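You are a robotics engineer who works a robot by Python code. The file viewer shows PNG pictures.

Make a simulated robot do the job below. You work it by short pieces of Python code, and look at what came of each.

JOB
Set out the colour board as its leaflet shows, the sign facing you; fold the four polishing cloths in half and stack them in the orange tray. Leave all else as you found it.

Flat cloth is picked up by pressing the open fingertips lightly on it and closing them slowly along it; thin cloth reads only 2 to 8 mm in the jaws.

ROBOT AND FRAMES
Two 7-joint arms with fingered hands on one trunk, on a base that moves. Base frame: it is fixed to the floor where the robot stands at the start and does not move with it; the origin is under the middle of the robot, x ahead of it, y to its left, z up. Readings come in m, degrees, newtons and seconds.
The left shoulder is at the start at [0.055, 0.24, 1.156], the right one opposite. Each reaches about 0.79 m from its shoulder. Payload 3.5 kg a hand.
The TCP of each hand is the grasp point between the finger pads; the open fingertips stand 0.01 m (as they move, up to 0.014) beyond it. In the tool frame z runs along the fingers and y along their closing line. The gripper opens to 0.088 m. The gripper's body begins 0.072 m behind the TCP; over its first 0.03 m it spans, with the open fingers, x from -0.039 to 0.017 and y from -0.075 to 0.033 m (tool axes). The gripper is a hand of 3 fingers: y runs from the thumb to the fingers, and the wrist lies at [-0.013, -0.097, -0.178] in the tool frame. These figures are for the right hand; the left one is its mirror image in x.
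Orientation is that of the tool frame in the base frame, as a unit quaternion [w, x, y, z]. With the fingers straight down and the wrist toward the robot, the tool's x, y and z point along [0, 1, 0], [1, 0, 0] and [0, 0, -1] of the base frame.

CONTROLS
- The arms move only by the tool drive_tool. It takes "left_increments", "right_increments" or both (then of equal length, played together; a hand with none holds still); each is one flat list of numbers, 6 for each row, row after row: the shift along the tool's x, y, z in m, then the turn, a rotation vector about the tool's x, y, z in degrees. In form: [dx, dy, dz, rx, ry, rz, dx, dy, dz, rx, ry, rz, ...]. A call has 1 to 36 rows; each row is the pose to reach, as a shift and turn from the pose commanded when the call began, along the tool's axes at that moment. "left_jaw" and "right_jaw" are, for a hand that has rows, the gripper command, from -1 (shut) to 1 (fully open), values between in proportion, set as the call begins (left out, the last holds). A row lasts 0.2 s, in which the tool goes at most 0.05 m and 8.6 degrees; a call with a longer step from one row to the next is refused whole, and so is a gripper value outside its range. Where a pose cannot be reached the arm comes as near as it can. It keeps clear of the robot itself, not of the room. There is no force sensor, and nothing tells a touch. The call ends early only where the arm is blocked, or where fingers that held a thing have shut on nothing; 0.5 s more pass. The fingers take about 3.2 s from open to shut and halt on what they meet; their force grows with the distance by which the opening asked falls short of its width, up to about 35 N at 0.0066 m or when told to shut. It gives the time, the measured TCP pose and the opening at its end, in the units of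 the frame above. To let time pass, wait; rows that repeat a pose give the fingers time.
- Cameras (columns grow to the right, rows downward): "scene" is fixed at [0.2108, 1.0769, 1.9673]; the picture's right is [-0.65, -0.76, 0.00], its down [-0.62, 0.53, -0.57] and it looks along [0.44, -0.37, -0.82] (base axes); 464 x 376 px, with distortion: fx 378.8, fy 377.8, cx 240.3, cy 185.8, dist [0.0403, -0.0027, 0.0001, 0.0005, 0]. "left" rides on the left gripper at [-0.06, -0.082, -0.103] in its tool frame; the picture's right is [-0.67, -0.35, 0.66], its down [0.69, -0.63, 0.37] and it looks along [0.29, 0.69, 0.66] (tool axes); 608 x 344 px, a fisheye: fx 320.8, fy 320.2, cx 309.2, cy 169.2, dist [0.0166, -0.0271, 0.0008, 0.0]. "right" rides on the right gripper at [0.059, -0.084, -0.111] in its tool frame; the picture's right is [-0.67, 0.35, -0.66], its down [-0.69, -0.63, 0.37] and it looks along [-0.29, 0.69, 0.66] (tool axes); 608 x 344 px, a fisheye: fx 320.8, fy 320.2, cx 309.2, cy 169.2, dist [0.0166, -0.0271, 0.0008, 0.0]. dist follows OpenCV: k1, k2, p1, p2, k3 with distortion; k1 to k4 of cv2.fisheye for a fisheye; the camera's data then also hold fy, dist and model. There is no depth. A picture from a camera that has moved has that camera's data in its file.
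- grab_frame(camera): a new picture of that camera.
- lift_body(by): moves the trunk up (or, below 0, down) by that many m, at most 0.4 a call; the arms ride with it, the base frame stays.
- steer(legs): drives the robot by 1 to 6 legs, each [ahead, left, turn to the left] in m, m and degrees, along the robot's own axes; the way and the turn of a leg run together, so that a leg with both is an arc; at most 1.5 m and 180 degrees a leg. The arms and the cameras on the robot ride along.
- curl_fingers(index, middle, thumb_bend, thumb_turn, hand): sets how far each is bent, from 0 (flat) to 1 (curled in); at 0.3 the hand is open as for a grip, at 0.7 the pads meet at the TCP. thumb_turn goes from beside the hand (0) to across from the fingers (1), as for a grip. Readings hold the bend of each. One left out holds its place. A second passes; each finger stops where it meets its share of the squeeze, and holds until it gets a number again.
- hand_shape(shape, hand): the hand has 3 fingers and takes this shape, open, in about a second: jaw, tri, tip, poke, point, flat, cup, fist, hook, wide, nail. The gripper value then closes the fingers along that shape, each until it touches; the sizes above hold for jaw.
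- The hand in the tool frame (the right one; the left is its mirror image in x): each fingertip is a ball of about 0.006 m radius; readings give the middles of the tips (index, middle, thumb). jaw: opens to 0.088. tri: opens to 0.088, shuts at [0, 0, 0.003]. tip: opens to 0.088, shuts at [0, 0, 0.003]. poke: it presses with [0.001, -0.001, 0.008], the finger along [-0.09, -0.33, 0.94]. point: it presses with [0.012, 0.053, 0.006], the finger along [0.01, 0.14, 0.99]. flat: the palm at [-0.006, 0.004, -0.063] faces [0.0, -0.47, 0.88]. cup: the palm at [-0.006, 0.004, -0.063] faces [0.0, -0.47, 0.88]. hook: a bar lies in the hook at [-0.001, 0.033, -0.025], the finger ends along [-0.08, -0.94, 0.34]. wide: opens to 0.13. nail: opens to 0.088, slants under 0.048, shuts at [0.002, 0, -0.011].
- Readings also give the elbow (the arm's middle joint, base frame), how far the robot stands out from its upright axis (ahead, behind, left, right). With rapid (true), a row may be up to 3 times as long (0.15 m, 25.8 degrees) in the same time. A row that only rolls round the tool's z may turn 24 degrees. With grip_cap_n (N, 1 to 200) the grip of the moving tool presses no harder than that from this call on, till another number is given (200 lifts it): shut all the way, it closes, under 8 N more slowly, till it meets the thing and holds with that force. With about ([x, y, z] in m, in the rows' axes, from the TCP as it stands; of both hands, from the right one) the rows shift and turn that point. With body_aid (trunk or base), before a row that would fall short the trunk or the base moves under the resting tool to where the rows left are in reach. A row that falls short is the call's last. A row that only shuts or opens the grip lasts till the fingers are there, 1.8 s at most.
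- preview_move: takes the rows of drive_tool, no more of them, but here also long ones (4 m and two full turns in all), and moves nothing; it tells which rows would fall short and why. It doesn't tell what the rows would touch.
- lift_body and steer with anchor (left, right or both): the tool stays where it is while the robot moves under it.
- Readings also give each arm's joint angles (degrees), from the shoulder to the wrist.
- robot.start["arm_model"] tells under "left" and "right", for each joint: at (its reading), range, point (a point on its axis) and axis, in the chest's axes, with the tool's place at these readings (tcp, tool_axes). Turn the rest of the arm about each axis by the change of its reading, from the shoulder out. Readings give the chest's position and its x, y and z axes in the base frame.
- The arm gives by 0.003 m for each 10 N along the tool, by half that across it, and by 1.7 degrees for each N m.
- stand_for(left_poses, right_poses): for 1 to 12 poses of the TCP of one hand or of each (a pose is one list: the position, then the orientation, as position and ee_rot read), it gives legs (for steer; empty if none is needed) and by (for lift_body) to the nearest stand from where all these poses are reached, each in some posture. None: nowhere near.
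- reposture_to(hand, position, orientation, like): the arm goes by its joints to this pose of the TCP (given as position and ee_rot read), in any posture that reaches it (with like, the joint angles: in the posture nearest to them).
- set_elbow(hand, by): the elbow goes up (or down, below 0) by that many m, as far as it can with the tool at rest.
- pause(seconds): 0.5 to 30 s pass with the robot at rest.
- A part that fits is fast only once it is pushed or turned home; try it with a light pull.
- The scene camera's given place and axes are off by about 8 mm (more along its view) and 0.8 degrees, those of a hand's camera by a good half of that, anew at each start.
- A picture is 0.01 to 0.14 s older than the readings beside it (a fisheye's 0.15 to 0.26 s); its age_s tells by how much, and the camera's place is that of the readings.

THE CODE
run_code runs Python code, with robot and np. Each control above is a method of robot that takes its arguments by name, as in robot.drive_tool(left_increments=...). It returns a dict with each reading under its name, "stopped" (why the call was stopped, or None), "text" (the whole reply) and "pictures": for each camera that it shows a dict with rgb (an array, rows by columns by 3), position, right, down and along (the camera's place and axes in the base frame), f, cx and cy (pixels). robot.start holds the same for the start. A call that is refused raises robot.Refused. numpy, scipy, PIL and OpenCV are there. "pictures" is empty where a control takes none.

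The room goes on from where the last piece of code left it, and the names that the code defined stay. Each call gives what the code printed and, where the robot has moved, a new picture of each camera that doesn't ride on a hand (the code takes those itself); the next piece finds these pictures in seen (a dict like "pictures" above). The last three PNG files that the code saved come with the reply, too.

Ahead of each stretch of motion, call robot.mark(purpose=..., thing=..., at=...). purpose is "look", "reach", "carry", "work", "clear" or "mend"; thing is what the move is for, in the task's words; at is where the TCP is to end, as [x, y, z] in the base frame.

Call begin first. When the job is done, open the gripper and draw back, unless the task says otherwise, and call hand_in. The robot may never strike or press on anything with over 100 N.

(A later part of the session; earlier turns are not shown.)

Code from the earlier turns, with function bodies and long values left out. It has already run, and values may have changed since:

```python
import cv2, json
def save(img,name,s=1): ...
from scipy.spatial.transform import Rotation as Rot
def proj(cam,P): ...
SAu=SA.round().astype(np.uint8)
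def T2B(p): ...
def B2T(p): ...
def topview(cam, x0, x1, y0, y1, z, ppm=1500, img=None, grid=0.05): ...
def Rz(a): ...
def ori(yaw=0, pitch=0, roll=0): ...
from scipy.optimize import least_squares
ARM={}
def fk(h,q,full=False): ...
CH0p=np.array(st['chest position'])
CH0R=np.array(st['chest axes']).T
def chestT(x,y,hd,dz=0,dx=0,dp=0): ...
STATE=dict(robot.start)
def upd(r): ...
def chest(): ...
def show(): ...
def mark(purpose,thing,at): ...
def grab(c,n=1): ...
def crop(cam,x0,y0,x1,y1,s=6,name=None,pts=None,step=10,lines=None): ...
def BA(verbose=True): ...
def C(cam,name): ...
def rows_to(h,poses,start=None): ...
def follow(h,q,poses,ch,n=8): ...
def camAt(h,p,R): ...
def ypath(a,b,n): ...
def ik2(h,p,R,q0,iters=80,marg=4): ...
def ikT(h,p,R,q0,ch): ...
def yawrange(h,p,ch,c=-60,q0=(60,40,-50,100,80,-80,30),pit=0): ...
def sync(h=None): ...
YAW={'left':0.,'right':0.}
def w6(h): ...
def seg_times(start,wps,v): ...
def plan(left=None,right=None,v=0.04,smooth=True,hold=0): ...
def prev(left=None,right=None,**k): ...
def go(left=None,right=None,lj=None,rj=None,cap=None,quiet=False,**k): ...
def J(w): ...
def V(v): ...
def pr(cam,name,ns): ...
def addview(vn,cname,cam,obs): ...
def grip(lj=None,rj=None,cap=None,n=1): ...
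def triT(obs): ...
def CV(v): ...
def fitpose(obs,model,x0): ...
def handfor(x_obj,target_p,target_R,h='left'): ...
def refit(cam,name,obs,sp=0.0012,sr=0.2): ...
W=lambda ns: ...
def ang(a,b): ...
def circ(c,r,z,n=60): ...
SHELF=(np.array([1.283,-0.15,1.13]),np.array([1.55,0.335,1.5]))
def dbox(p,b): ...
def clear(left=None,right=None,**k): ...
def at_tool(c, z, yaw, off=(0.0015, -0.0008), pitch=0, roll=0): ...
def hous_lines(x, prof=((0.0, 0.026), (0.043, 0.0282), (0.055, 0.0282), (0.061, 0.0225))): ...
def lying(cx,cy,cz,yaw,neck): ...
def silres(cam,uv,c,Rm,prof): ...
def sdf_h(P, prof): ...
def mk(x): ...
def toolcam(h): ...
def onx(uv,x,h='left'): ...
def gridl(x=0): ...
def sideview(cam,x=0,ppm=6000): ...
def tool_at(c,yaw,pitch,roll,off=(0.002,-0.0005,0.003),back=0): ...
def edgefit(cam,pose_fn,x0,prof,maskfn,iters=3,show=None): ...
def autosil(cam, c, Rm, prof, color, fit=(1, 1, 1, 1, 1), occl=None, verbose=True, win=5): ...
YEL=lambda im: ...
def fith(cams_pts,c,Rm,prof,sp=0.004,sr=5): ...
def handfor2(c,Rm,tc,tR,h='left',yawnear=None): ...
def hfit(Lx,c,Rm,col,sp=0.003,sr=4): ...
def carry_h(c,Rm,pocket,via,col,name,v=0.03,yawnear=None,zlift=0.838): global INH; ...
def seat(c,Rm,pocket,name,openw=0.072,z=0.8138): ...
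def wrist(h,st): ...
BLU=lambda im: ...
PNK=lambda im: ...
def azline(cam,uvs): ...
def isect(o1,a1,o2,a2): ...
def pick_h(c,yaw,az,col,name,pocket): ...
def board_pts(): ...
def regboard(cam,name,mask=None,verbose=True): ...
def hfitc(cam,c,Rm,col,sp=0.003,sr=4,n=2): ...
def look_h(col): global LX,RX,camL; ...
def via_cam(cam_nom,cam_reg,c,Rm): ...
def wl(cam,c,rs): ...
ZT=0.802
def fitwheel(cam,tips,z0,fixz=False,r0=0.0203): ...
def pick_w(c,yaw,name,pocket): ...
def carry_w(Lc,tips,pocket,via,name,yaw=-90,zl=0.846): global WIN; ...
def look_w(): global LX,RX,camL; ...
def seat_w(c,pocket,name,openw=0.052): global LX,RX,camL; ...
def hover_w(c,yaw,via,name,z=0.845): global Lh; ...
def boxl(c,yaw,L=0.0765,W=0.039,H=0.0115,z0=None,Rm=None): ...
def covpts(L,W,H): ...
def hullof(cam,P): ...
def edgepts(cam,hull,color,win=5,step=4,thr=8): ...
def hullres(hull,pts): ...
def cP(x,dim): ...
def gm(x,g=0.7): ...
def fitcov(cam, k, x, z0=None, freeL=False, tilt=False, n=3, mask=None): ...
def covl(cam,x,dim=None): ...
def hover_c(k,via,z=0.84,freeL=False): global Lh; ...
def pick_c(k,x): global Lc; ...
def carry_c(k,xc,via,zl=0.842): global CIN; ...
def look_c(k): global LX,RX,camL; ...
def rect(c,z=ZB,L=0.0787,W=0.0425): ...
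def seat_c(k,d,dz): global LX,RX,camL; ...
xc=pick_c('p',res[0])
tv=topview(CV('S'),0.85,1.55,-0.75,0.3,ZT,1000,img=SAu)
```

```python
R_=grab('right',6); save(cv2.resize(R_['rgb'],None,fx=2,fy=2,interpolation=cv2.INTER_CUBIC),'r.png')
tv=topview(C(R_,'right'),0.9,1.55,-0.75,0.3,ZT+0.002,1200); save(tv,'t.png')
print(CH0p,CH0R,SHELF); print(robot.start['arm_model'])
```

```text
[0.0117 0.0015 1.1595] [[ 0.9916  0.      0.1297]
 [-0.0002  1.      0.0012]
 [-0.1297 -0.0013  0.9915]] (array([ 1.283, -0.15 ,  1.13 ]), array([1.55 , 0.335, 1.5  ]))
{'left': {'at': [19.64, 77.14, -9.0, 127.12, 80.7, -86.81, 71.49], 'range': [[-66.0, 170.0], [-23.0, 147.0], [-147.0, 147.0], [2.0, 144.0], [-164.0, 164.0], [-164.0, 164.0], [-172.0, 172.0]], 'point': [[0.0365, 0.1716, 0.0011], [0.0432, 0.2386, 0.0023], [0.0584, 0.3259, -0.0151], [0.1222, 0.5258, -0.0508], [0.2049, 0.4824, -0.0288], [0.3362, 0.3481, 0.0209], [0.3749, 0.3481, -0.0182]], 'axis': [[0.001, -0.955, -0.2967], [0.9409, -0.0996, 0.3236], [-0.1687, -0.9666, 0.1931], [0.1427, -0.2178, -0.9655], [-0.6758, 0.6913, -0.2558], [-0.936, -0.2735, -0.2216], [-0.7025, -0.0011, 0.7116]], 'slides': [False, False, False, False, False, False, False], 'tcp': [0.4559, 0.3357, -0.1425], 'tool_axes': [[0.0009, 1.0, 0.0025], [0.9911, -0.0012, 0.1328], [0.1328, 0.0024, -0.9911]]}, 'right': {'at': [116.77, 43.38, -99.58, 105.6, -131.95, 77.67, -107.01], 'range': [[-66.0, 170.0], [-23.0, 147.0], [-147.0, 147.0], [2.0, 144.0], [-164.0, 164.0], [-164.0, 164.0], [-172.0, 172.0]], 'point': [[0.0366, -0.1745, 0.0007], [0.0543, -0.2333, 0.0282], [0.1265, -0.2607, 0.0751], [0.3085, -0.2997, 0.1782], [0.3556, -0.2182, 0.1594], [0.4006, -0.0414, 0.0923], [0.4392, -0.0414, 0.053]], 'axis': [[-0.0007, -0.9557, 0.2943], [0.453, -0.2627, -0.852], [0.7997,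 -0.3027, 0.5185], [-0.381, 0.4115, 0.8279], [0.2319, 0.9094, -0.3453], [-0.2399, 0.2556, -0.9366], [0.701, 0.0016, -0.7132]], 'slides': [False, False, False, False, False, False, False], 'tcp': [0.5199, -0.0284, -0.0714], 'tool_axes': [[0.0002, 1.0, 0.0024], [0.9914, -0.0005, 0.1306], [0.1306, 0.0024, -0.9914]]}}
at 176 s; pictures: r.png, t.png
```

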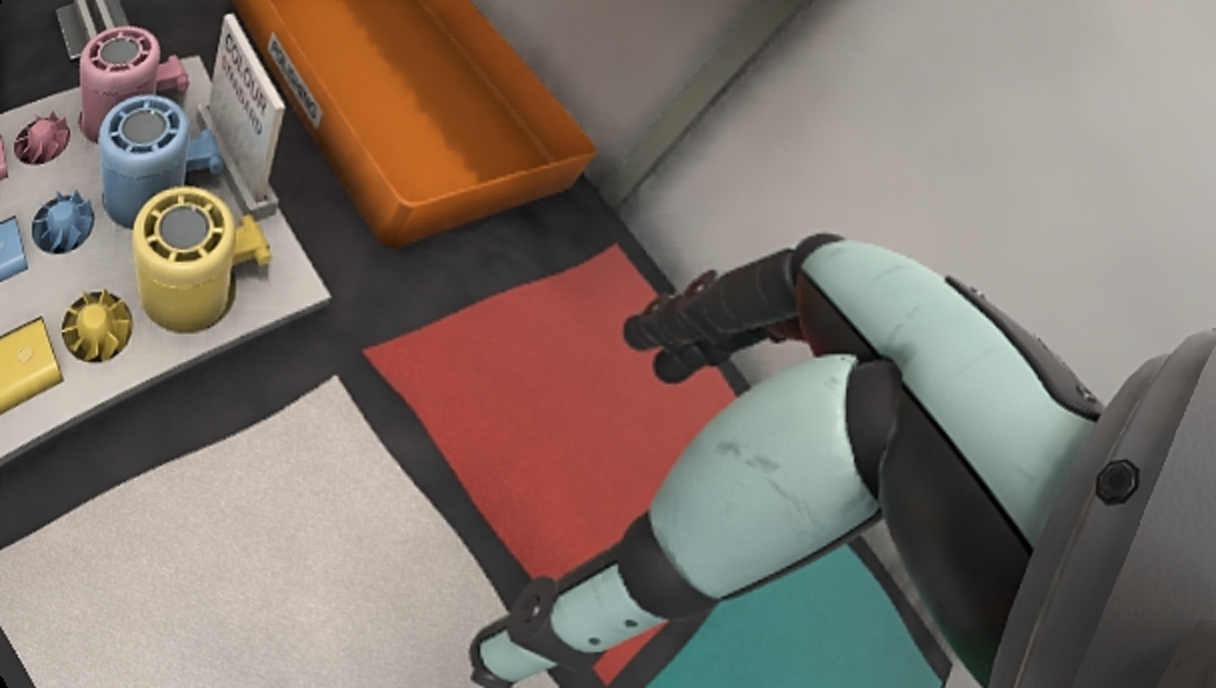

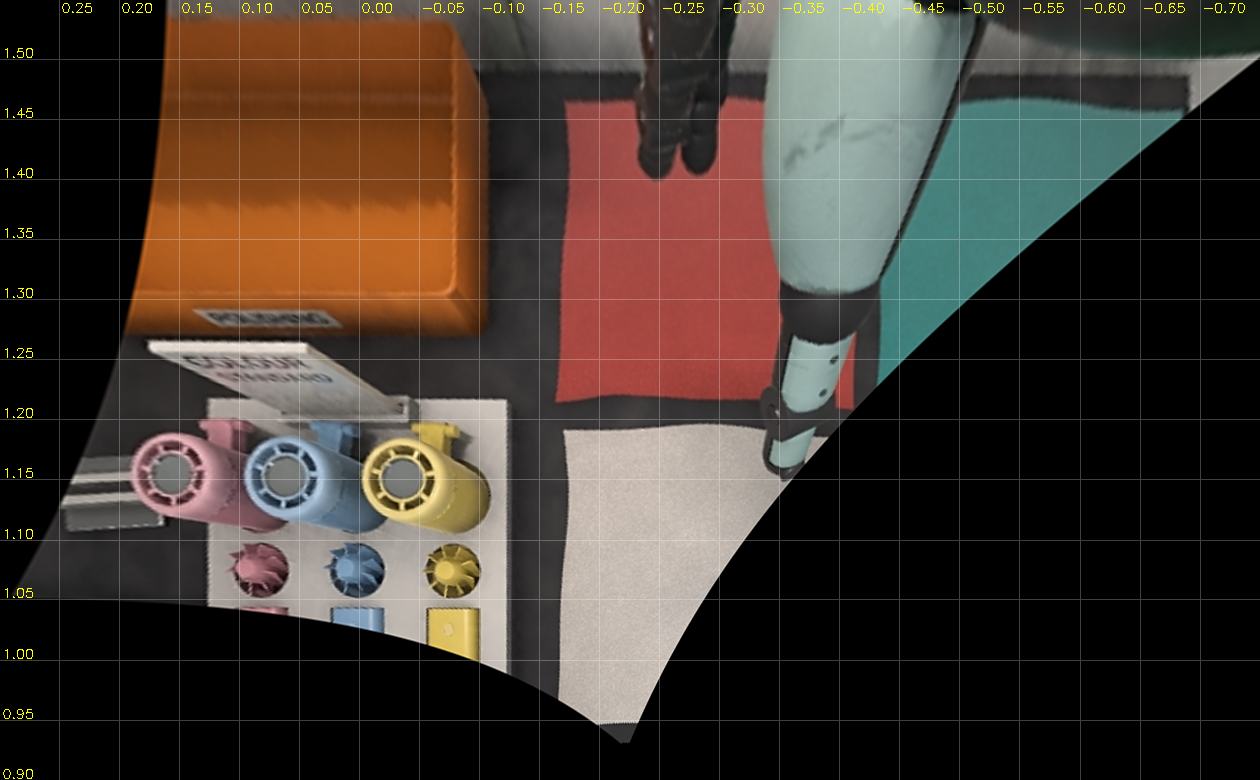

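```python
from scipy.ndimage import map_coordinates
def samp(cam,img,P):
    uv=proj(cam,T2B(P)); return np.stack([map_coordinates(img[...,c].astype(float),[uv[:,1],uv[:,0]],order=1) for c in range(3)],1)
def edge(cam,img,p0,p1,z=ZT+0.002,n=61):
    t=np.linspace(0,1,n); P=np.c_[np.outer(1-t,p0)+np.outer(t,p1),np.full(n,z)]; v=samp(cam,img,P)
    a=v[:5].mean(0); d=np.linalg.norm(v-a,axis=1); k=np.argmax(d>0.5*d.max()); return P[k,:2]
cs=CV('S')
for nm,(cx,cy) in dict(white=(1.065,-0.29),red=(1.34,-0.293),green=(1.065,-0.558),teal=(1.34,-0.56)).items():
    print(nm)
    for dy in(0.105,0.05,0,-0.05,-0.105):
        f=edge(cs,SAu,(cx-0.105,cy+dy),(cx-0.135,cy+dy)); b=edge(cs,SAu,(cx+0.105,cy+dy),(cx+0.135,cy+dy)); print('  Y',round(cy+dy,3),'front',f[0].round(4),'back',b[0].round(4),'mid',((f[0]+b[0])/2).round(4))
    print('  L',edge(cs,SAu,(cx,cy+0.105),(cx,cy+0.135))[1].round(4),'R',edge(cs,SAu,(cx,cy-0.105),(cx,cy-0.135))[1].round(4))
cr=C(R_,'right')
for y in(-0.188,-0.2,-0.32): print('red by hand cam',y,edge(cr,R_['rgb'],(1.235,y),(1.205,y)),edge(cr,R_['rgb'],(1.445,y),(1.475,y)))
print(edge(cr,R_['rgb'],(1.17,-0.188),(1.2,-0.188)))
def pB(x,y,z,yaw=0,pit=0,roll=0):
    p,R=T2B(np.array([x,y,z])),Rz(41.7)@ori(yaw,pit,roll); q=Rot.from_matrix(R).as_quat(); return [float(v) for v in np.r_[p,q[3],q[:3]]]
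def sf(L,R):
    r=robot.stand_for(left_poses=[pB(*w) for w in L],right_poses=[pB(*w) for w in R]); print(r['text'].split('time')[0][:300])
sf([(1.065,-0.185,0.81,-10)],[(1.065,-0.395,0.81,10)])
sf([(1.34,-0.188,0.81,-10)],[(1.34,-0.398,0.81,10)])
sf([(1.065,-0.452,0.81,-15)],[(1.065,-0.662,0.81,0)])
sf([(1.34,-0.455,0.81,-15)],[(1.34,-0.665,0.81,0)])
sf([(1.43,0.145,0.92,0,35),(1.34,0.145,0.82,0,5)],[(1.43,-0.065,0.92,0,35),(1.34,-0.065,0.82,0,5)])
```

```text
white
  Y -0.185 front 0.943 back 1.193 mid 1.068
  Y -0.24 front 0.945 back 1.1945 mid 1.0698
  Y -0.29 front 0.9425 back 1.1975 mid 1.07
  Y -0.34 front 0.9425 back 1.1915 mid 1.067
  Y -0.395 front 0.9355 back 1.1865 mid 1.061
  L -0.1645 R -0.418
red
  Y -0.188 front 1.2185 back 1.45 mid 1.3343
  Y -0.243 front 1.219 back 1.451 mid 1.335
  Y -0.293 front 1.2165 back 1.451 mid 1.3338
  Y -0.343 front 1.2165 back 1.45 mid 1.3332
  Y -0.398 front 1.2095 back 1.4495 mid 1.3295
  L -0.1665 R -0.421
green
  Y -0.453 front 0.942 back 1.1915 mid 1.0667
  Y -0.508 front 0.9435 back 1.193 mid 1.0682
  Y -0.558 front 0.9425 back 1.196 mid 1.0692
  Y -0.608 front 0.942 back 1.19 mid 1.066
  Y -0.663 front 0.935 back 1.185 mid 1.06
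  L -0.432 R -0.6825
teal
  Y -0.455 front 1.217 back 1.452 mid 1.3345
  Y -0.51 front 1.2185 back 1.467 mid 1.3428
  Y -0.56 front 1.2165 back 1.4705 mid 1.3435
  Y -0.61 front 1.2155 back 1.4635 mid 1.3395
  Y -0.665 front 1.2085 back 1.4595 mid 1.334
  L -0.433 R -0.685
red by hand cam -0.188 [ 1.2175 -0.188 ] [ 1.465 -0.188]
red by hand cam -0.2 [ 1.22 -0.2 ] [ 1.465 -0.2  ]
red by hand cam -0.32 [ 1.2175 -0.32  ] [ 1.468 -0.32 ]
[ 1.1915 -0.188 ]
legs: []
by: 0.0
legs: [[0.15, -0.075, 0.0]]
by: -0.1
legs: [[0.0, -0.225, 0.0]]
by: -0.1
legs: [[0.075, -0.225, 0.0], [0.0, 0.0, -15.0]]
by: -0.1
legs: []
by: -0.1
at 176 s; pictures: scene
```

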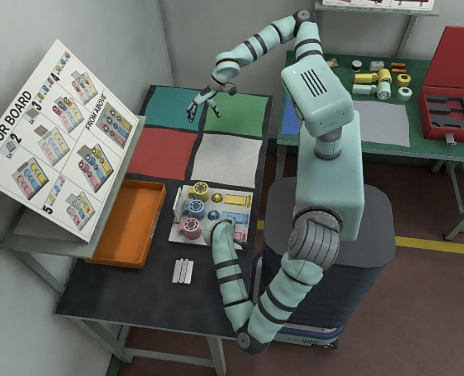

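```python
qL=np.array(STATE['left_joint angles']); qR=np.array(STATE['right_joint angles'])
PIN=dict(white=((1.069,-0.186),(1.063,-0.397)),red=((1.342,-0.188),(1.336,-0.399)),green=((1.068,-0.453),(1.062,-0.662)),teal=((1.342,-0.455),(1.336,-0.664)))
def reach(h,w,ch):
    best=None
    for q0 in ([(60,40,-50,100,80,-80,30),(20,77,-9,127,80,-86,71),(80,20,-60,40,100,-80,0)] if h=='left' else [qR,(117,43,-99,105,-132,77,-107),(90,20,-90,40,-130,77,-100)]):
        q,e=ikT(h,w[:3],ori(*w[3:]),q0,ch); q,e=ikT(h,w[:3],ori(*w[3:]),q,ch)
        if best is None or e<best[1]: best=(q,e)
        if e<0.001: break
    return best
def rs(h,w,ch):
    q,e=reach(h,w,ch); return ('ok%3d'%q[3]) if e<0.001 else ('-%3dm'%(e*1000))
for (bx,by,hd) in[(0.708,0,0),(0.708,-0.08,0),(0.708,-0.13,0),(0.708,-0.18,0),(0.70,-0.18,-10),(0.69,-0.175,-20)]:
    ch=chestT(bx,by,hd); o=[]
    for nm,(l,r) in PIN.items():
        o.append(nm+' '+rs('left',l+(0.811,-12,0,0),ch)+' '+rs('right',r+(0.811,5,0,0),ch))
    o.append('tray '+' '.join(rs(h,w,ch) for h,w in[('left',(1.43,0.145,0.92,0,35,0)),('left',(1.345,0.145,0.82,0,5,0)),('right',(1.43,-0.065,0.92,10,35,0)),('right',(1.345,-0.065,0.82,10,5,0))]))
    print((bx,by,hd),' | '.join(o))
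print(ARM['left']['pt'],ARM['left']['ax'])
```

```text
(0.708, 0, 0) white ok 84 ok124 | red -190m -  6m | green -313m ok 69 | teal -487m -410m | tray ok 73 ok 76 - 91m ok 70
(0.708, -0.08, 0) white ok102 - 58m | red - 54m ok 72 | green -283m ok 92 | teal -390m -323m | tray ok 75 ok 78 - 34m ok 58
(0.708, -0.13, 0) white ok112 -111m | red ok 41 ok 75 | green -167m ok103 | teal -330m -258m | tray ok 74 ok 77 -  4m ok 46
(0.708, -0.18, 0) white ok119 -137m | red ok 54 ok 76 | green - 38m ok111 | teal -272m -153m | tray ok 71 ok 74 ok 20 ok 22
(0.7, -0.18, -10) white ok125 -105m | red ok 69 ok 56 | green ok 66 ok107 | teal -257m -258m | tray ok 80 ok 83 -187m -150m
(0.69, -0.175, -20) white ok131 - 59m | red ok 79 - 79m | green ok 75 ok 96 | teal -216m -357m | tray ok 86 ok 88 -288m -208m
[[ 0.0365  0.1716  0.0011]
 [ 0.0432  0.2386  0.0023]
 [ 0.0584  0.3259 -0.0151]
 [ 0.1222  0.5258 -0.0508]
 [ 0.2049  0.4824 -0.0288]
 [ 0.3362  0.3481  0.0209]
 [ 0.3749  0.3481 -0.0182]] [[ 0.001  -0.955  -0.2967]
 [ 0.9409 -0.0996  0.3236]
 [-0.1687 -0.9666  0.1931]
 [ 0.1427 -0.2178 -0.9655]
 [-0.6758  0.6913 -0.2558]
 [-0.936  -0.2735 -0.2216]
 [-0.7025 -0.0011  0.7116]]
at 176 s; pictures: none, as the robot has not moved
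```

```python
import time
def ik3(h,p,R,q0,iters=60,marg=3,qpref=None):
    m=ARM[h]; q=np.array(q0,float); lo=m['rng'][:,0]+marg; hi=m['rng'][:,1]-marg; lo[3]=8
    for it in range(iters):
        pc,Rc,pts,axs=fk(h,q,True)
        e=np.r_[p-pc,0.2*Rot.from_matrix(R@Rc.T).as_rotvec()]
        ne=np.linalg.norm(e)
        if ne<2e-4: break
        Jm=np.vstack([np.cross(axs,pc-pts).T,0.2*axs.T]); free=np.ones(7,bool)
        for _ in range(3):
            Jf=Jm*free; dq=np.degrees(Jf.T@np.linalg.solve(Jf@Jf.T+(1e-5+0.05*ne)*np.eye(6),e))
            bad=((q<=lo+1e-6)&(dq<0))|((q>=hi-1e-6)&(dq>0))
            if not bad.any(): break
            free&=~bad
        s=min(1,20/max(abs(dq).max(),1e-9)); q=np.clip(q+s*dq,lo,hi)
    return q,ne
SEED={'left':[(60,40,-50,100,80,-80,30),(80,20,-60,40,100,-80,0),(117,43,-99,105,132,-77,107),(75,-5,-60,60,90,-70,40)],'right':[(105,104,-102,126,-97,43,-150),(117,43,-99,105,-132,77,-107),(90,20,-90,40,-130,77,-100),(60,40,-50,100,-80,80,-30)]}
def reach(h,w,ch):
    best=None
    for q0 in SEED[h]:
        q,e=ik3(h,ch[1].T@(np.array(w[:3])-ch[0]),ch[1].T@ori(*w[3:]),q0)
        if best is None or e<best[1]: best=(q,e)
        if e<0.001: break
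    return best
t0=time.time()
for (bx,by,hd) in[(0.708,0,0),(0.708,-0.13,0),(0.708,-0.18,0),(0.70,-0.18,-10),(0.69,-0.175,-20)]:
    ch=chestT(bx,by,hd); o=[]
    for nm,(l,r) in PIN.items():
        o.append(nm+' '+rs('left',l+(0.811,-12,0,0),ch)+' '+rs('right',r+(0.811,5,0,0),ch))
    o.append('tray '+' '.join(rs(h,w,ch) for h,w in[('left',(1.43,0.145,0.92,0,35,0)),('left',(1.345,0.145,0.82,0,5,0)),('right',(1.43,-0.065,0.92,10,35,0)),('right',(1.345,-0.065,0.82,10,5,0))]))
    print((bx,by,hd),' | '.join(o))
print(time.time()-t0)
for h in('left','right'):
    p,R,pts,axs=fk(h,STATE[h+'_joint angles'],True); c,Rc=chest(); print(h,(c+pts@Rc.T).round(3),B2T(STATE[h+'_elbow']))
```

```text
(0.708, 0, 0) white ok 84 ok124 | red - 40m ok 63 | green -139m ok 68 | teal -208m - 61m | tray ok 73 ok 76 ok 67 ok 70
(0.708, -0.13, 0) white ok112 - 30m | red ok 41 ok 75 | green - 41m ok102 | teal -118m ok 10 | tray ok 74 ok 77 ok 45 ok 46
(0.708, -0.18, 0) white ok120 - 45m | red ok 54 ok 76 | green -  5m ok112 | teal - 87m ok 44 | tray ok 71 ok 74 ok 20 ok 22
(0.7, -0.18, -10) white ok126 - 34m | red ok 69 ok 56 | green ok 66 ok107 | teal - 60m - 41m | tray ok 80 ok 83 - 41m - 35m
(0.69, -0.175, -20) white ok132 - 19m | red ok 79 -  8m | green ok 75 ok 97 | teal - 35m - 66m | tray ok 86 ok 88 - 84m - 74m
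1.683828353881836
left [[0.755 0.169 1.157]
 [0.764 0.236 1.158]
 [0.793 0.292 1.093]
 [0.884 0.405 0.938]
 [0.94  0.328 0.948]
 [1.012 0.159 1.01 ]
 [1.012 0.125 0.966]] [0.8846 0.4066 0.937 ]
right [[ 0.753 -0.177  1.156]
 [ 0.774 -0.237  1.177]
 [ 0.782 -0.323  1.204]
 [ 0.83  -0.522  1.264]
 [ 0.917 -0.486  1.246]
 [ 1.062 -0.367  1.195]
 [ 1.091 -0.348  1.152]] [ 0.831  -0.5194  1.265 ]
at 176 s; pictures: none, as the robot has not moved
```

```python
l,r=PIN['white']; w=w6('left'); wr=w6('right')
LP=[(w[0],w[1],0.855,V(0.015)),(1.01,-0.03,0.90,-55,0,0),(1.05,-0.17,0.88,-12,0,0),l+(0.835,-6,0,0)]
RP=[(wr[0]-0.005,wr[1]-0.01,1.01,19,0,9),(1.11,-0.36,0.96,13,0,5),(1.07,-0.395,0.88,5,0,0),r+(0.835,3,0,0)]
L2=[l+(0.811,-6,0,0),l+(0.96,-6,0,0),(1.27,-0.16,0.98,-6,25,0),(1.35,-0.03,0.98,-3,32,0),(1.40,0.146,0.98,0,35,0),(1.435,0.146,0.92,0,35,0),(1.345,0.146,0.82,0,5,0)]
R2=[r+(0.811,3,0,0),r+(0.96,3,0,0),(1.27,-0.371,0.98,3,25,0),(1.35,-0.241,0.98,5,32,0),(1.40,-0.065,0.98,8,35,0),(1.435,-0.065,0.92,8,35,0),(1.345,-0.065,0.82,8,5,0)]
clear(left=LP+L2,right=RP+R2)
r_=prev(left=LP+L2,right=RP+R2)
```

```text
left {'wrist': 0.092, 'flange': 0.085, 'cam': 0.111, 'knuckle': 0.07}
right {'wrist': 0.09, 'flange': 0.086, 'cam': 0.112, 'knuckle': 0.071}
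38 rows: right hand would fall short: row 24, 25, 26, 27, 28, 29, 30, 31, 32, 33, 34, 35, 36 (row 24: joint 5 at its end (1 is at the shoulder); short by 0.038 m and 2.0 degrees; another posture of the arm reaches the last pose; with body_aid the robot looks for a place from which the rows are in reach)
left
at 176 s; pictures: scene
```

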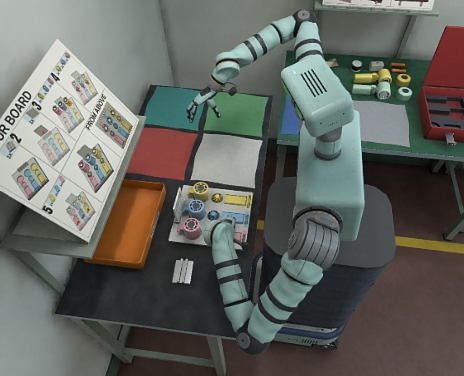

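```python
def manifold(h,w,ch,seeds=None):
    p=ch[1].T@(np.array(w[:3])-ch[0]); R=ch[1].T@ori(*w[3:]); m=ARM[h]; out=[]
    rng=np.random.default_rng(0); S=list(SEED[h])+[rng.uniform(m['rng'][:,0],m['rng'][:,1]) for _ in range(60)]
    for q0 in S:
        q,e=ik3(h,p,R,q0,80)
        if e<5e-4:
            el=ch[0]+ch[1]@fk(h,q,True)[2][3]; out.append(np.r_[el,q])
    out=np.array(out)
    return out
def showman(h,w,ch):
    o=manifold(h,w,ch); print(h,w)
    if len(o)==0: print('  none'); return
    for sg in(1,-1):
        oo=o[np.sign(o[:,8])==sg]; oo=oo[np.argsort(oo[:,2])]
        for i in np.unique(np.linspace(0,len(oo)-1,5).round().astype(int)) if len(oo) else []: print('   el',oo[i,:3].round(2),'q',oo[i,3:].round().astype(int))
ch=chest()
for w_ in[tuple(w6('right').round(3)),r+(0.811,3,0,0),r+(0.96,3,0,0),(1.27,-0.371,0.98,3,25,0),(1.40,-0.065,0.98,8,35,0),(1.345,-0.065,0.82,8,5,0)]: showman('right',w_,ch)
```

```text
right (np.float64(1.141), np.float64(-0.291), np.float64(1.021), np.float64(19.946), np.float64(0.031), np.float64(10.183))
   el [ 0.89 -0.45  0.98] q [  30   45   13  124 -161  129  151]
   el [ 1.03 -0.08  1.15] q [102 -17  99 126  55 161  15]
   el [ 0.83 -0.53  1.24] q [  69  102  -63  126  -99   49 -165]
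   el [ 1.01 -0.13  1.34] q [138   4 141 125  77  93  39]
   el [ 0.85 -0.44  1.37] q [-16 141   5 120 -28  14 158]
   el [ 0.92 -0.39  0.94] q [  34   30   21  124  126 -161   80]
   el [ 0.89 -0.46  0.99] q [  29   48   12  124  111 -126   62]
   el [ 0.83 -0.54  1.18] q [ 34  94 -21 124 106 -63  45]
   el [ 0.83 -0.48  1.32] q [-24 127  21 120 122 -27  23]
   el [ 1.   -0.14  1.36] q [141   8 144 125 -51 -87 -89]
right (1.063, -0.397, 0.811, 3, 0, 0)
   el [ 0.79 -0.24  0.85] q [  9  -5  44 126 161 118 102]
   el [ 0.69 -0.46  0.95] q [ -14   44   11  125 -161   77  169]
   el [ 0.7  -0.51  1.02] q [ -16   62    1  124 -156   61 -169]
   el [ 0.76 -0.55  1.14] q [  -7   89  -22  125 -161   41 -129]
   el [ 0.86 -0.52  1.23] q [  94   96 -142  126  161   34  -72]
   el [ 0.74 -0.29  0.86] q [   0    7   33  125   63 -109   10]
   el [ 0.85 -0.18  0.88] q [  25  -16   62  127   55 -127  -12]
   el [ 1.07 -0.18  1.13] q [  96    3  144  126    2 -105  -98]
   el [ 0.82 -0.54  1.2 ] q [ 48 101 -88 127  16 -34 103]
   el [ 0.86 -0.52  1.23] q [  96   95 -144  126   -3  -34  127]
right (1.063, -0.397, 0.96, 3, 0, 0)
   el [ 0.81 -0.4   0.9 ] q [ 12  28  36 137 161 151 116]
   el [ 0.73 -0.51  1.  ] q [  -7   57   28  135 -152  102  169]
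   el [ 1.05 -0.14  1.11] q [ 93  -8 107 138  79 144  15]
   el [ 0.75 -0.51  1.3 ] q [  49  123  -67  138 -130   32 -131]
   el [ 1.01 -0.25  1.37] q [137  28 144 137  99  71  16]
   el [ 0.82 -0.38  0.89] q [  15   24   38  137  112 -161   66]
   el [ 0.75 -0.48  0.97] q [  -1   49   29  136   94 -115   54]
   el [ 0.71 -0.53  1.18] q [ 137  132 -144  137   77  -58   51]
   el [ 0.74 -0.52  1.28] q [ 72 122 -87 138  69 -37  62]
   el [ 0.82 -0.43  1.38] q [ -4 144 -28 136 -10 -13 148]
right (1.27, -0.371, 0.98, 3, 25, 0)
   el [ 0.95 -0.23  0.92] q [ 43  -1  45 112 161 104 112]
   el [ 0.85 -0.49  1.01] q [  22   59   -4  110 -159   63 -169]
   el [ 0.86 -0.53  1.17] q [  46   89  -50  112 -161   39 -120]
   el [ 0.86 -0.53  1.17] q [  46   89  -50  112 -161   39 -120]
   el [ 0.92 -0.44  1.31] q [-49 144  21 105 154  30 -33]
   el [ 0.92 -0.31  0.9 ] q [ 33  13  30 111  52 -97  12]
   el [ 0.97 -0.19  0.94] q [  51   -8   56  112   42 -107  -11]
   el [ 0.87 -0.53  1.18] q [ 55  91 -61 112  35 -37  86]
   el [ 0.89 -0.51  1.25] q [  98   92 -113  112   15  -32  113]
   el [ 0.92 -0.44  1.31] q [-49 144  21 105 -11 -30 162]
right (1.4, -0.065, 0.98, 8, 35, 0)
   el [ 0.97 -0.16  0.95] q [ 50 -10   5  81 152  57 169]
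   el [ 0.97 -0.16  0.95] q [ 50 -10   5  81 152  57 169]
   el [ 0.99 -0.23  0.96] q [  51    7  -16   81  157   61 -169]
   el [ 0.96 -0.11  0.96] q [ 52 -20  19  81 151  54 156]
   el [ 0.96 -0.11  0.96] q [ 52 -20  19  81 151  54 156]
   el [ 0.98 -0.19  0.95] q [ 50  -3  -3  81   5 -59  29]
   el [ 0.96 -0.11  0.96] q [ 52 -20  19  81  -1 -54   4]
   el [ 1.01 -0.27  0.97] q [ 54  15 -25  82  13 -62  55]
   el [ 1.07 -0.32  1.18] q [ 93  39 -96  83  26 -57 120]
   el [ 1.07 -0.26  1.25] q [ 112   32 -126   82   27  -52  146]
right (1.345, -0.065, 0.82, 8, 5, 0)
   el [ 0.97 -0.18  0.94] q [ 48  -6  -1  67 151  75 169]
   el [ 0.95 -0.12  0.95] q [ 50 -20  22  68 139  71 154]
   el [ 1.07 -0.29  1.12] q [  85   30  -96   69 -148   50 -115]
   el [ 1.07 -0.27  1.14] q [  91   29 -107   69 -143   44 -107]
   el [ 1.07 -0.19  1.2 ] q [ 108   16 -144   68 -132   21  -68]
   el [ 0.98 -0.22  0.95] q [ 49   3 -15  68  23 -76  42]
   el [ 0.95 -0.12  0.95] q [ 50 -20  22  68  -2 -71  13]
   el [ 1.   -0.25  0.96] q [ 52  11 -28  68  32 -75  52]
   el [ 1.06 -0.29  1.1 ] q [ 82  30 -91  69  56 -52  88]
   el [ 1.07 -0.19  1.2 ] q [ 108   16 -144   68   59  -21  123]
at 176 s; pictures: none, as the robot has not moved
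```

```python
def ikel(h,w,ch,q0,zel):
    p=ch[1].T@(np.array(w[:3])-ch[0]); R=ch[1].T@ori(*w[3:]); m=ARM[h]
    def f(q):
        pc,Rc,pts,_=fk(h,q,True); return np.r_[p-pc,0.2*Rot.from_matrix(R@Rc.T).as_rotvec(),0.02*((ch[0]+ch[1]@pts[3])[2]-zel)]
    s=least_squares(f,q0,bounds=(m['rng'][:,0]+2,m['rng'][:,1]-2)); return s.x,np.linalg.norm(s.fun[:6])
tgt=r+(0.90,3,0,0)
for zel in(1.05,1.12,1.2):
    q1,e=ikel('right',tgt,ch,(20,80,-20,125,70,-55,55),zel); print(zel,q1.round(),e)
    q0=np.array(STATE['right_joint angles'])
    for s in np.linspace(0,1,9):
        p,R,pts,_=fk('right',q0*(1-s)+q1*s,True); print('   ',(ch[0]+ch[1]@p).round(3),'wrist',(ch[0]+ch[1]@pts[5]).round(2),'elb',(ch[0]+ch[1]@pts[3]).round(2))
```

```text
1.05 [ 118.  117. -145.  134.   47.  -37.   71.] 6.71784060186853e-05
    [ 1.139 -0.292  1.023] wrist [ 1.06 -0.37  1.2 ] elb [ 0.83 -0.52  1.26]
    [ 1.129 -0.253  1.038] wrist [ 1.05 -0.38  1.18] elb [ 0.82 -0.52  1.26]
    [ 1.142 -0.239  1.064] wrist [ 1.04 -0.39  1.17] elb [ 0.81 -0.53  1.26]
    [ 1.166 -0.257  1.078] wrist [ 1.03 -0.39  1.15] elb [ 0.8  -0.53  1.26]
    [ 1.184 -0.299  1.069] wrist [ 1.02 -0.4   1.14] elb [ 0.79 -0.53  1.25]
    [ 1.183 -0.346  1.035] wrist [ 1.01 -0.41  1.12] elb [ 0.78 -0.53  1.25]
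    [ 1.157 -0.382  0.987] wrist [ 1.   -0.41  1.11] elb [ 0.78 -0.53  1.25]
    [ 1.114 -0.399  0.939] wrist [ 0.98 -0.41  1.09] elb [ 0.77 -0.53  1.24]
    [ 1.063 -0.397  0.9  ] wrist [ 0.97 -0.41  1.08] elb [ 0.76 -0.53  1.24]
1.12 [ 118.  117. -145.  134.   47.  -37.   71.] 4.1792223121856124e-05
    [ 1.139 -0.292  1.023] wrist [ 1.06 -0.37  1.2 ] elb [ 0.83 -0.52  1.26]
    [ 1.129 -0.253  1.038] wrist [ 1.05 -0.38  1.18] elb [ 0.82 -0.52  1.26]
    [ 1.142 -0.239  1.064] wrist [ 1.04 -0.39  1.17] elb [ 0.81 -0.53  1.26]
    [ 1.166 -0.257  1.078] wrist [ 1.03 -0.39  1.15] elb [ 0.8  -0.53  1.26]
    [ 1.184 -0.299  1.069] wrist [ 1.02 -0.4   1.14] elb [ 0.79 -0.53  1.25]
    [ 1.183 -0.346  1.035] wrist [ 1.01 -0.41  1.12] elb [ 0.78 -0.53  1.25]
    [ 1.158 -0.382  0.987] wrist [ 1.   -0.41  1.11] elb [ 0.78 -0.53  1.25]
    [ 1.114 -0.399  0.939] wrist [ 0.98 -0.41  1.09] elb [ 0.77 -0.53  1.24]
    [ 1.063 -0.397  0.9  ] wrist [ 0.97 -0.41  1.08] elb [ 0.76 -0.53  1.24]
1.2 [ 118.  117. -145.  134.   47.  -37.   71.] 1.2793044185039744e-05
    [ 1.139 -0.292  1.023] wrist [ 1.06 -0.37  1.2 ] elb [ 0.83 -0.52  1.26]
    [ 1.129 -0.253  1.038] wrist [ 1.05 -0.38  1.18] elb [ 0.82 -0.52  1.26]
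    [ 1.142 -0.239  1.064] wrist [ 1.04 -0.39  1.17] elb [ 0.81 -0.53  1.26]
    [ 1.166 -0.257  1.078] wrist [ 1.03 -0.39  1.15] elb [ 0.8  -0.53  1.26]
    [ 1.184 -0.299  1.069] wrist [ 1.02 -0.4   1.14] elb [ 0.79 -0.53  1.25]
    [ 1.183 -0.346  1.035] wrist [ 1.01 -0.41  1.12] elb [ 0.78 -0.53  1.25]
    [ 1.158 -0.382  0.987] wrist [ 1.   -0.41  1.11] elb [ 0.78 -0.53  1.25]
    [ 1.114 -0.399  0.939] wrist [ 0.98 -0.41  1.09] elb [ 0.77 -0.53  1.24]
    [ 1.063 -0.397  0.9  ] wrist [ 0.97 -0.41  1.08] elb [ 0.76 -0.53  1.24]
at 176 s; pictures: none, as the robot has not moved
```

```python
def trace(h,w,ch,q0,step=4,n=150):
    p=ch[1].T@(np.array(w[:3])-ch[0]); R=ch[1].T@ori(*w[3:]); m=ARM[h]; qs,e=ik3(h,p,R,q0,100)
    if e>1e-3: return []
    res=[]
    for sg in(1,-1):
        q=qs.copy(); nprev=None; o=[]
        for i in range(n):
            pc,Rc,pts,axs=fk(h,q,True); o.append(np.r_[ch[0]+ch[1]@pts[3],q])
            Jm=np.vstack([np.cross(axs,pc-pts).T,0.2*axs.T]); nv=np.linalg.svd(Jm)[2][-1]
            nv=nv*(np.sign(nv@nprev) if nprev is not None else sg*np.sign(nv[1])); nprev=nv
            qn=q+step*nv
            if (qn<m['rng'][:,0]+3).any() or (qn>m['rng'][:,1]-3).any(): break
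            q,e=ik3(h,p,R,qn)
            if e>1e-3: break
        res.append(o)
    return np.array(res[1][::-1]+res[0][1:])
o=trace('right',tgt,ch,(0,7,33,125,63,-109,10))
for x in o[::5]: print(x[:3].round(2),x[3:].round().astype(int))
def follow(h,W,ch,q0):
    q=np.array(q0,float); out=[]
    for w in W:
        q,e=ik3(h,ch[1].T@(np.array(w[:3])-ch[0]),ch[1].T@ori(*w[3:]),q); pts=ch[0]+fk(h,q,True)[2]@ch[1].T; out.append((q.copy(),e,pts))
    return out
i=np.argmin(abs(o[:,2]-1.10)); q1=o[i,3:]; print('pick',o[i].round(2))
for s in np.linspace(0,1,9):
    p,R,pts,_=fk('right',q0*(1-s)+q1*s,True); print('   ',(ch[0]+ch[1]@p).round(3),'wrist',(ch[0]+ch[1]@pts[5]).round(2),'elb',(ch[0]+ch[1]@pts[3]).round(2))
P=np.array([tgt]+R2); W=np.vstack([np.linspace(a,b,6)[1:] for a,b in zip(P[:-1],P[1:])])
for w_,(q,e,pts) in list(zip(W,follow('right',W,ch,q1)))[4::5]: print(w_.round(2),q.round().astype(int),round(e,4),pts[3].round(2))
```

```text
[ 0.85 -0.25  0.87] [  22   -1   50  135   87 -159   33]
[ 0.81 -0.3   0.86] [  14    8   42  134   86 -146   35]
[ 0.77 -0.35  0.87] [   6   18   35  134   84 -132   37]
[ 0.74 -0.4   0.9 ] [   0   29   29  134   82 -118   39]
[ 0.72 -0.45  0.94] [  -6   41   24  133   80 -104   42]
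[ 0.71 -0.49  0.99] [-11  53  20 133  78 -90  45]
[ 0.7  -0.52  1.05] [-17  66  17 133  75 -77  48]
[ 0.71 -0.54  1.11] [-22  78  15 132  71 -64  53]
[ 0.73 -0.55  1.16] [-29  90  15 132  66 -52  59]
[ 0.74 -0.54  1.21] [-39  99  20 131  59 -42  67]
[ 0.76 -0.54  1.23] [-53 104  31 130  54 -38  72]
pick [  0.71  -0.54   1.11 -22.08  77.99  14.99 132.15  70.91 -63.57  53.12]
    [ 1.139 -0.292  1.023] wrist [ 1.06 -0.37  1.2 ] elb [ 0.83 -0.52  1.26]
    [ 1.136 -0.214  1.046] wrist [ 1.07 -0.35  1.18] elb [ 0.85 -0.52  1.25]
    [ 1.152 -0.171  1.084] wrist [ 1.07 -0.34  1.15] elb [ 0.86 -0.52  1.23]
    [ 1.185 -0.175  1.112] wrist [ 1.06 -0.34  1.13] elb [ 0.86 -0.53  1.2 ]
    [ 1.217 -0.219  1.106] wrist [ 1.05 -0.34  1.11] elb [ 0.85 -0.53  1.17]
    [ 1.227 -0.28   1.061] wrist [ 1.04 -0.35  1.1 ] elb [ 0.83 -0.54  1.14]
    [ 1.2   -0.337  0.996] wrist [ 1.02 -0.36  1.09] elb [ 0.8  -0.54  1.12]
    [ 1.14  -0.376  0.936] wrist [ 1.   -0.39  1.08] elb [ 0.76 -0.54  1.11]
    [ 1.063 -0.397  0.9  ] wrist [ 0.97 -0.41  1.08] elb [ 0.71 -0.54  1.11]
[ 1.06 -0.4   0.81  3.    0.    0.  ] [-16  67  -1 124  56 -58  47] 0.0 [ 0.7  -0.52  1.04]
[ 1.06 -0.4   0.96  3.    0.    0.  ] [-28  83  30 134  84 -68  54] 0.0001 [ 0.71 -0.54  1.14]
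[ 1.27 -0.37  0.98  3.   25.    0.  ] [ 25  71 -15 111  52 -54  55] 0.0001 [ 0.85 -0.52  1.06]
[ 1.35 -0.24  0.98  5.   32.    0.  ] [ 43  46 -26 101  33 -61  60] 0.0 [ 0.95 -0.43  1.  ]
[ 1.4  -0.06  0.98  8.   35.    0.  ] [ 58  22 -35  82  16 -62  65] 0.0001 [ 1.02 -0.29  1.  ]
[ 1.44 -0.06  0.92  8.   35.    0.  ] [ 60  18 -38  64   6 -46  67] 0.0 [ 1.02 -0.27  1.  ]
[ 1.34 -0.06  0.82  8.    5.    0.  ] [ 55  17 -39  68  38 -73  59] 0.0 [ 1.01 -0.27  0.98]
at 176 s; pictures: none, as the robot has not moved
```

```python
def swing(q0,q1,h='right'):
    d=9;ym=-9;zm=9;xm=0
    for s in np.linspace(0,1,21):
        p,R=fk(h,q0*(1-s)+q1*s); p=ch[0]+ch[1]@p; R=ch[1]@R
        for t in[(0,0.06,0.005),(0,-0.057,0.005),(0,0.05,-0.05),(0.059,-0.084,-0.111)]:
            x=p+R@t; d=min(d,dbox(x,SHELF)); ym=max(ym,x[1]); zm=min(zm,x[2]); xm=max(xm,x[0])
    return np.round([d,ym,zm,xm],3)
q0=np.array(STATE['right_joint angles'])
for x in o[20::5]: print(x[:3].round(2),x[3:].round().astype(int),swing(q0,x[3:]))
o2=trace('right',tgt,ch,(118,117,-145,134,47,-37,71))
for x in o2[::6]: print('b',x[:3].round(2),x[3:].round().astype(int),swing(q0,x[3:]))
mid=(1.07,-0.42,0.97,5,0,0)
qm=follow('right',np.linspace(w6('right'),mid,8),ch,q0)[-1]; print(qm[0].round(),qm[1])
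for x in o[20::5]: print(x[:3].round(2),x[3:].round().astype(int),swing(qm[0],x[3:]))
```

```text
[ 0.72 -0.45  0.94] [  -6   41   24  133   80 -104   42] [ 0.007 -0.079  0.895  1.286]
[ 0.71 -0.49  0.99] [-11  53  20 133  78 -90  45] [ 0.023 -0.105  0.895  1.274]
[ 0.7  -0.52  1.05] [-17  66  17 133  75 -77  48] [ 0.056 -0.134  0.895  1.258]
[ 0.71 -0.54  1.11] [-22  78  15 132  71 -64  53] [ 0.092 -0.16   0.895  1.239]
[ 0.73 -0.55  1.16] [-29  90  15 132  66 -52  59] [ 0.128 -0.181  0.895  1.219]
[ 0.74 -0.54  1.21] [-39  99  20 131  59 -42  67] [ 0.144 -0.198  0.895  1.205]
[ 0.76 -0.54  1.23] [-53 104  31 130  54 -38  72] [ 0.153 -0.207  0.895  1.199]
b [ 0.87 -0.44  1.35] [-29 144 -15 132 -21 -27 166] [ 0.174 -0.27   0.895  1.195]
b [ 0.85 -0.46  1.34] [-25 137 -15 132  -8 -24 147] [ 0.174 -0.261  0.895  1.195]
b [ 0.83 -0.48  1.32] [-21 131 -15 132   6 -23 129] [ 0.174 -0.251  0.895  1.195]
b [ 0.81 -0.5   1.31] [-16 126 -17 133  21 -24 112] [ 0.174 -0.241  0.895  1.195]
b [ 0.8  -0.51  1.29] [ -5 120 -24 133  33 -27  97] [ 0.174 -0.231  0.895  1.195]
b [ 0.79 -0.52  1.27] [ 10 117 -38 134  40 -29  89] [ 0.17  -0.222  0.895  1.195]
b [ 0.78 -0.53  1.27] [ 27 115 -55 135  42 -31  85] [ 0.165 -0.218  0.895  1.195]
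b [ 0.78 -0.53  1.26] [ 44 115 -71 135  43 -32  82] [ 0.163 -0.216  0.895  1.195]
b [ 0.77 -0.53  1.26] [ 61 114 -88 136  43 -33  80] [ 0.162 -0.215  0.895  1.195]
b [ 0.77 -0.53  1.25] [  77  114 -105  136   44  -34   78] [ 0.162 -0.215  0.895  1.195]
b [ 0.77 -0.53  1.25] [  94  115 -122  135   45  -35   76] [ 0.162 -0.216  0.895  1.195]
b [ 0.76 -0.53  1.24] [ 111  116 -139  134   46  -36   73] [ 0.163 -0.218  0.895  1.195]
[  97.  124. -109.  133. -119.   40. -157.] 2.6623000349787774e-05
[ 0.72 -0.45  0.94] [  -6   41   24  133   80 -104   42] [ 0.033 -0.15   0.895  1.276]
[ 0.71 -0.49  0.99] [-11  53  20 133  78 -90  45] [ 0.065 -0.177  0.895  1.262]
[ 0.7  -0.52  1.05] [-17  66  17 133  75 -77  48] [ 0.112 -0.201  0.895  1.243]
[ 0.71 -0.54  1.11] [-22  78  15 132  71 -64  53] [ 0.154 -0.226  0.895  1.221]
[ 0.73 -0.55  1.16] [-29  90  15 132  66 -52  59] [ 0.177 -0.25   0.895  1.197]
[ 0.74 -0.54  1.21] [-39  99  20 131  59 -42  67] [ 0.198 -0.27   0.895  1.181]
[ 0.76 -0.54  1.23] [-53 104  31 130  54 -38  72] [ 0.21  -0.281  0.895  1.174]
at 176 s; pictures: none, as the robot has not moved
```

```python
w=w6('left')
mark('clear','pink cover',(1.01,0.02,0.90))
go(left=[(w[0],w[1],0.855,V(0.015)),(1.01,0.02,0.90,-65,0,0)],lj=J(0.06),cap=200,v=0.04)
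tgt=r+(0.88,3,0,0); P_=pB(*tgt)
q1,e=ik3('right',ch[1].T@(np.array(tgt[:3])-ch[0]),ch[1].T@ori(*tgt[3:]),(-26,85,15,132,68,-56,57)); print(q1.round(),swing(np.array(STATE['right_joint angles']),q1))
mark('reach','white polishing cloth',r+(0.811,))
rr=upd(robot.reposture_to(hand='right',position=P_[:3],orientation=P_[3:],like=[float(v) for v in q1])); print(rr['stopped'])
sync('right'); YAW['right']=3; show()
```

```text
left at [1.0096 0.0205 0.8994] [-65.   -0.2  -0. ] err mm [-0.4  0.5 -0.6] w 0.058 q [  38.   34.  -46.  140.   76. -105.   51.] elb [0.94 0.36 0.94] t 177.7
[-23.  83.   9. 131.  64. -55.  57.] [ 0.119 -0.173  0.875  1.226]
None
t 181.6 base T [ 0.7075 -0.0013] -0.2 chest [ 0.7168 -0.0029  1.1604] pitch 7.3 [-0.237, 0.218] [0.42, 0.26, 0.44, 0.61]
left [1.0095 0.0206 0.8993] ypr [-65.1  -0.1   0.1] w 0.058 elbow [0.938  0.3643 0.943 ] [37.2, 33.6, -45.2, 139.8, 75.7, -104.9, 50.7]
right [ 1.0627 -0.3972  0.8797] ypr [ 3.   0.  -0.1] w 0.0877 elbow [ 0.719  -0.5415  1.134 ] [-24.3, 84.0, 9.7, 131.0, 63.2, -54.1, 57.1]
at 182 s; pictures: scene
```

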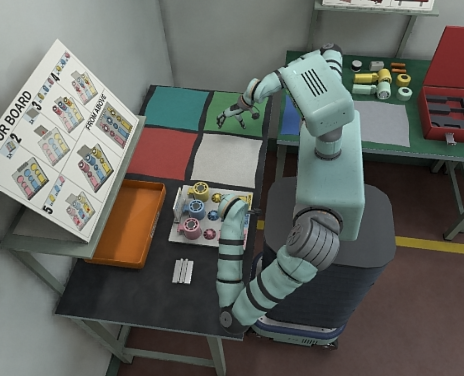

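```python
OBS={'sign':(np.array([1.19,-0.057,0.8]),np.array([1.198,0.035,0.912])),'hous':(np.array([1.10,-0.116,0.8]),np.array([1.185,0.095,0.878])),'shelf':SHELF,'table':(np.array([0.917,-0.68,0.7]),np.array([1.5,0.39,0.803]))}
def armclear(h,W,ch=None,q0=None,verbose=False):
    ch=ch or chest(); q0=STATE[h+'_joint angles'] if q0 is None else q0; s=1 if h=='left' else -1
    F=follow(h,W,ch,q0); best={}
    for i,(w_,(q,e,pts)) in enumerate(zip(W,F)):
        R=ori(*w_[3:]); T=lambda t:w_[:3]+R@np.array(t)
        B=[('upper',x,0.055) for x in np.linspace(pts[2],pts[3],4)]+[('fore',x,0.047) for x in np.linspace(pts[3],pts[5],10)]+[('flange',T((0.013*s,-0.045,-0.108)),0.04),('cam',T((-0.06*s,-0.084,-0.111)),0.025),('knuckle',T((0,0.025,-0.075)),0.025)]
        for n,x,rad in B:
            for k,b in OBS.items():
                d=dbox(x,b)-rad
                if k not in best or d<best[k][0]: best[k]=(round(float(d),3),n,i)
        if verbose: print(i,w_.round(2),q.round().astype(int),round(e,3),pts[3].round(2))
    print(h,best,'maxerr',round(max(f[1] for f in F),4),'elbow zmin',round(min(f[2][3][2] for f in F),3)); return F
def chk(left=None,right=None,verbose=False,**k):
    W=plan(left,right,**k)
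    for h in W: armclear(h,W[h],verbose=verbose)
    return prev(left,right,**k)
LP=[(1.02,-0.10,0.895,-35,0,0),(1.06,-0.18,0.87,-10,0,0),l+(0.83,-6,0,0)]
RP=[r+(0.875,3,0,0),r+(0.865,3,0,0),r+(0.83,3,0,0)]
r_=chk(left=LP+L2,right=RP+R2)
```

```text
left {'sign': (0.05, 'cam', 32), 'hous': (0.055, 'knuckle', 8), 'shelf': (0.045, 'fore', 25), 'table': (0.061, 'upper', 3)} maxerr 0.0002 elbow zmin 0.919
right {'sign': (0.023, 'cam', 32), 'hous': (0.05, 'cam', 32), 'shelf': (0.043, 'fore', 25), 'table': (0.069, 'knuckle', 32)} maxerr 0.0002 elbow zmin 0.988
33 rows: every row is in reach
left
at 182 s; pictures: scene
```

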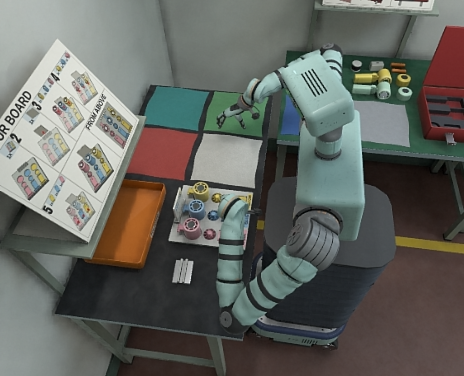

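```python
mark('reach','white polishing cloth',l+(0.811,))
LP[-1]=l+(0.822,-6,0,0); RP[-1]=r+(0.822,3,0,0)
go(left=LP,right=RP,lj=J(0.06),rj=J(0.06),cap=200,hold=1)
L=grab('left',3); R_=grab('right',3)
print(STATE['left_fingertips'],STATE['right_fingertips'])
save(np.hstack([L['rgb'],R_['rgb']]),'h.png')
save(np.hstack([topview(C(c_,n_),0.9,1.25,-0.47,-0.1,ZT+0.002,1600) for c_,n_ in((L,'left'),(R_,'right'))]),'t.png')
```

```text
left at [ 1.0692 -0.1859  0.8205] [-6.2  0.3  0. ] err mm [ 0.2  0.1 -1.5] w 0.058 q [  67.   -6.  -77.   85.   57. -118.  131.] elb [1.   0.13 1.  ] t 184.2
right at [ 1.0635 -0.3964  0.8222] [ 3.  -0.1 -0. ] err mm [0.5 0.6 0.2] w 0.0611 q [-17.  76.  -3. 126.  54. -53.  55.] elb [ 0.72 -0.53  1.08] t 184.2
[[-0.0057, 0.0359, 0.003], [0.0084, 0.0344, 0.0031], [-0.001, -0.0372, 0.0022]] [[0.005, 0.0363, 0.0041], [-0.0081, 0.0357, 0.0027], [0.0006, -0.0357, 0.0037]]
at 184 s; pictures: scene, h.png, t.png
```

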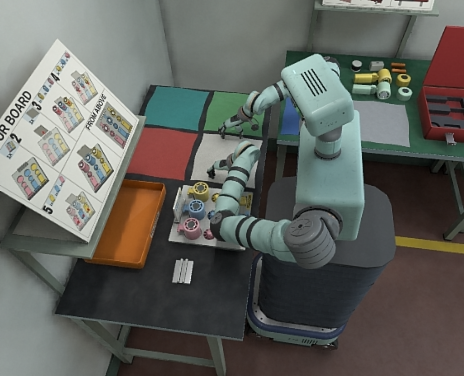

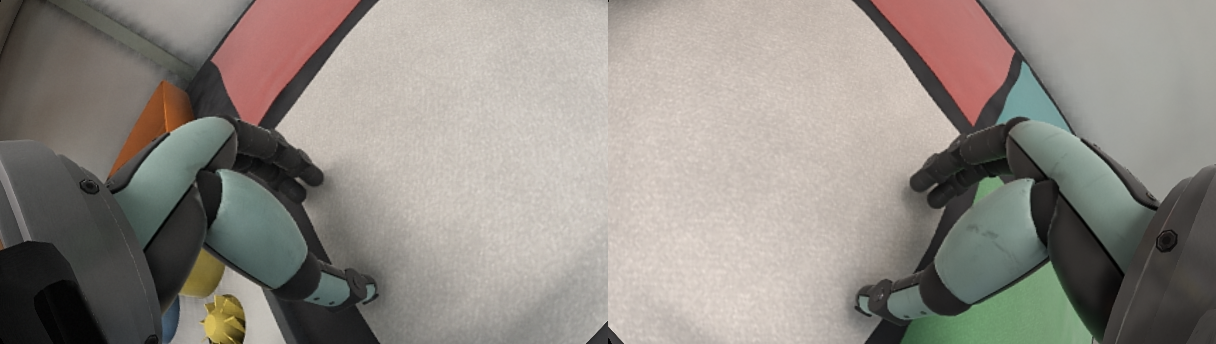

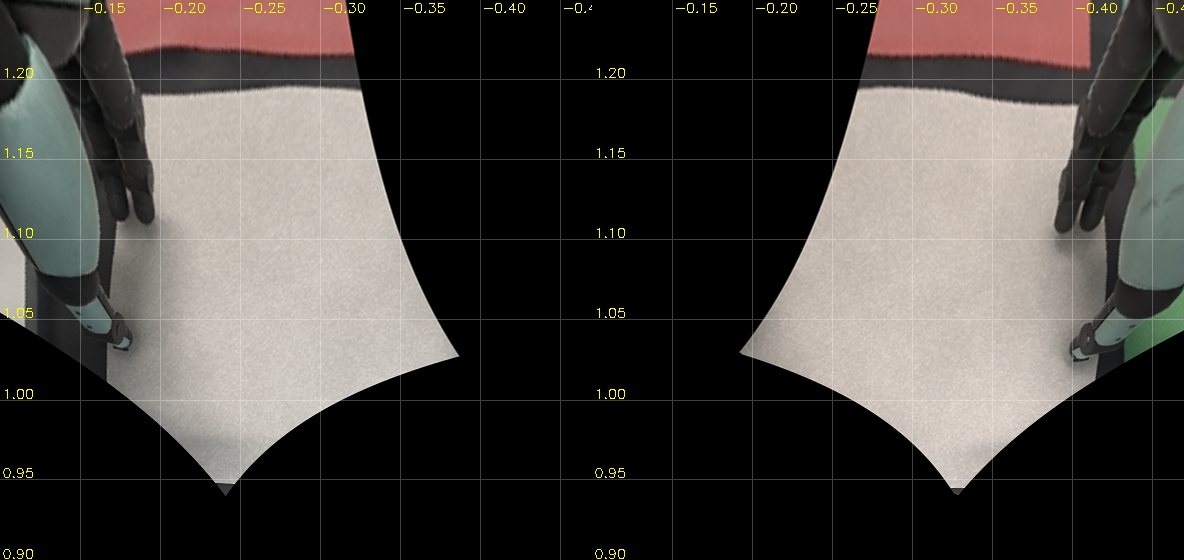

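```python
go(left=[(1.069,-0.189,0.8115)],right=[(1.0625,-0.396,0.811)],v=0.004,smooth=False,hold=1)
print(STATE['left_fingertips'],STATE['right_fingertips'])
L=grab('left',3); R_=grab('right',3)
save(np.hstack([crop(L,250,130,430,330,4),crop(R_,200,130,380,330,4)]),'h.png')
```

```text
left at [ 1.0688 -0.189   0.8108] [-6.2  0.3  0. ] err mm [-0.2  0.  -0.7] w 0.0583 q [  71.   -6.  -82.   83.   60. -113.  134.] elb [1.01 0.12 1.01] t 185.2
right at [ 1.0628 -0.3954  0.8117] [ 3.  -0.1 -0. ] err mm [0.3 0.6 0.7] w 0.0611 q [-16.  74.  -5. 125.  52. -53.  54.] elb [ 0.72 -0.53  1.07] t 185.2
[[-0.0057, 0.0359, 0.003], [0.0102, 0.0359, 0.0029], [-0.001, -0.0372, 0.0022]] [[0.005, 0.0363, 0.0041], [-0.0081, 0.0357, 0.0027], [0.0006, -0.0357, 0.0037]]
at 185 s; pictures: scene, h.png
```

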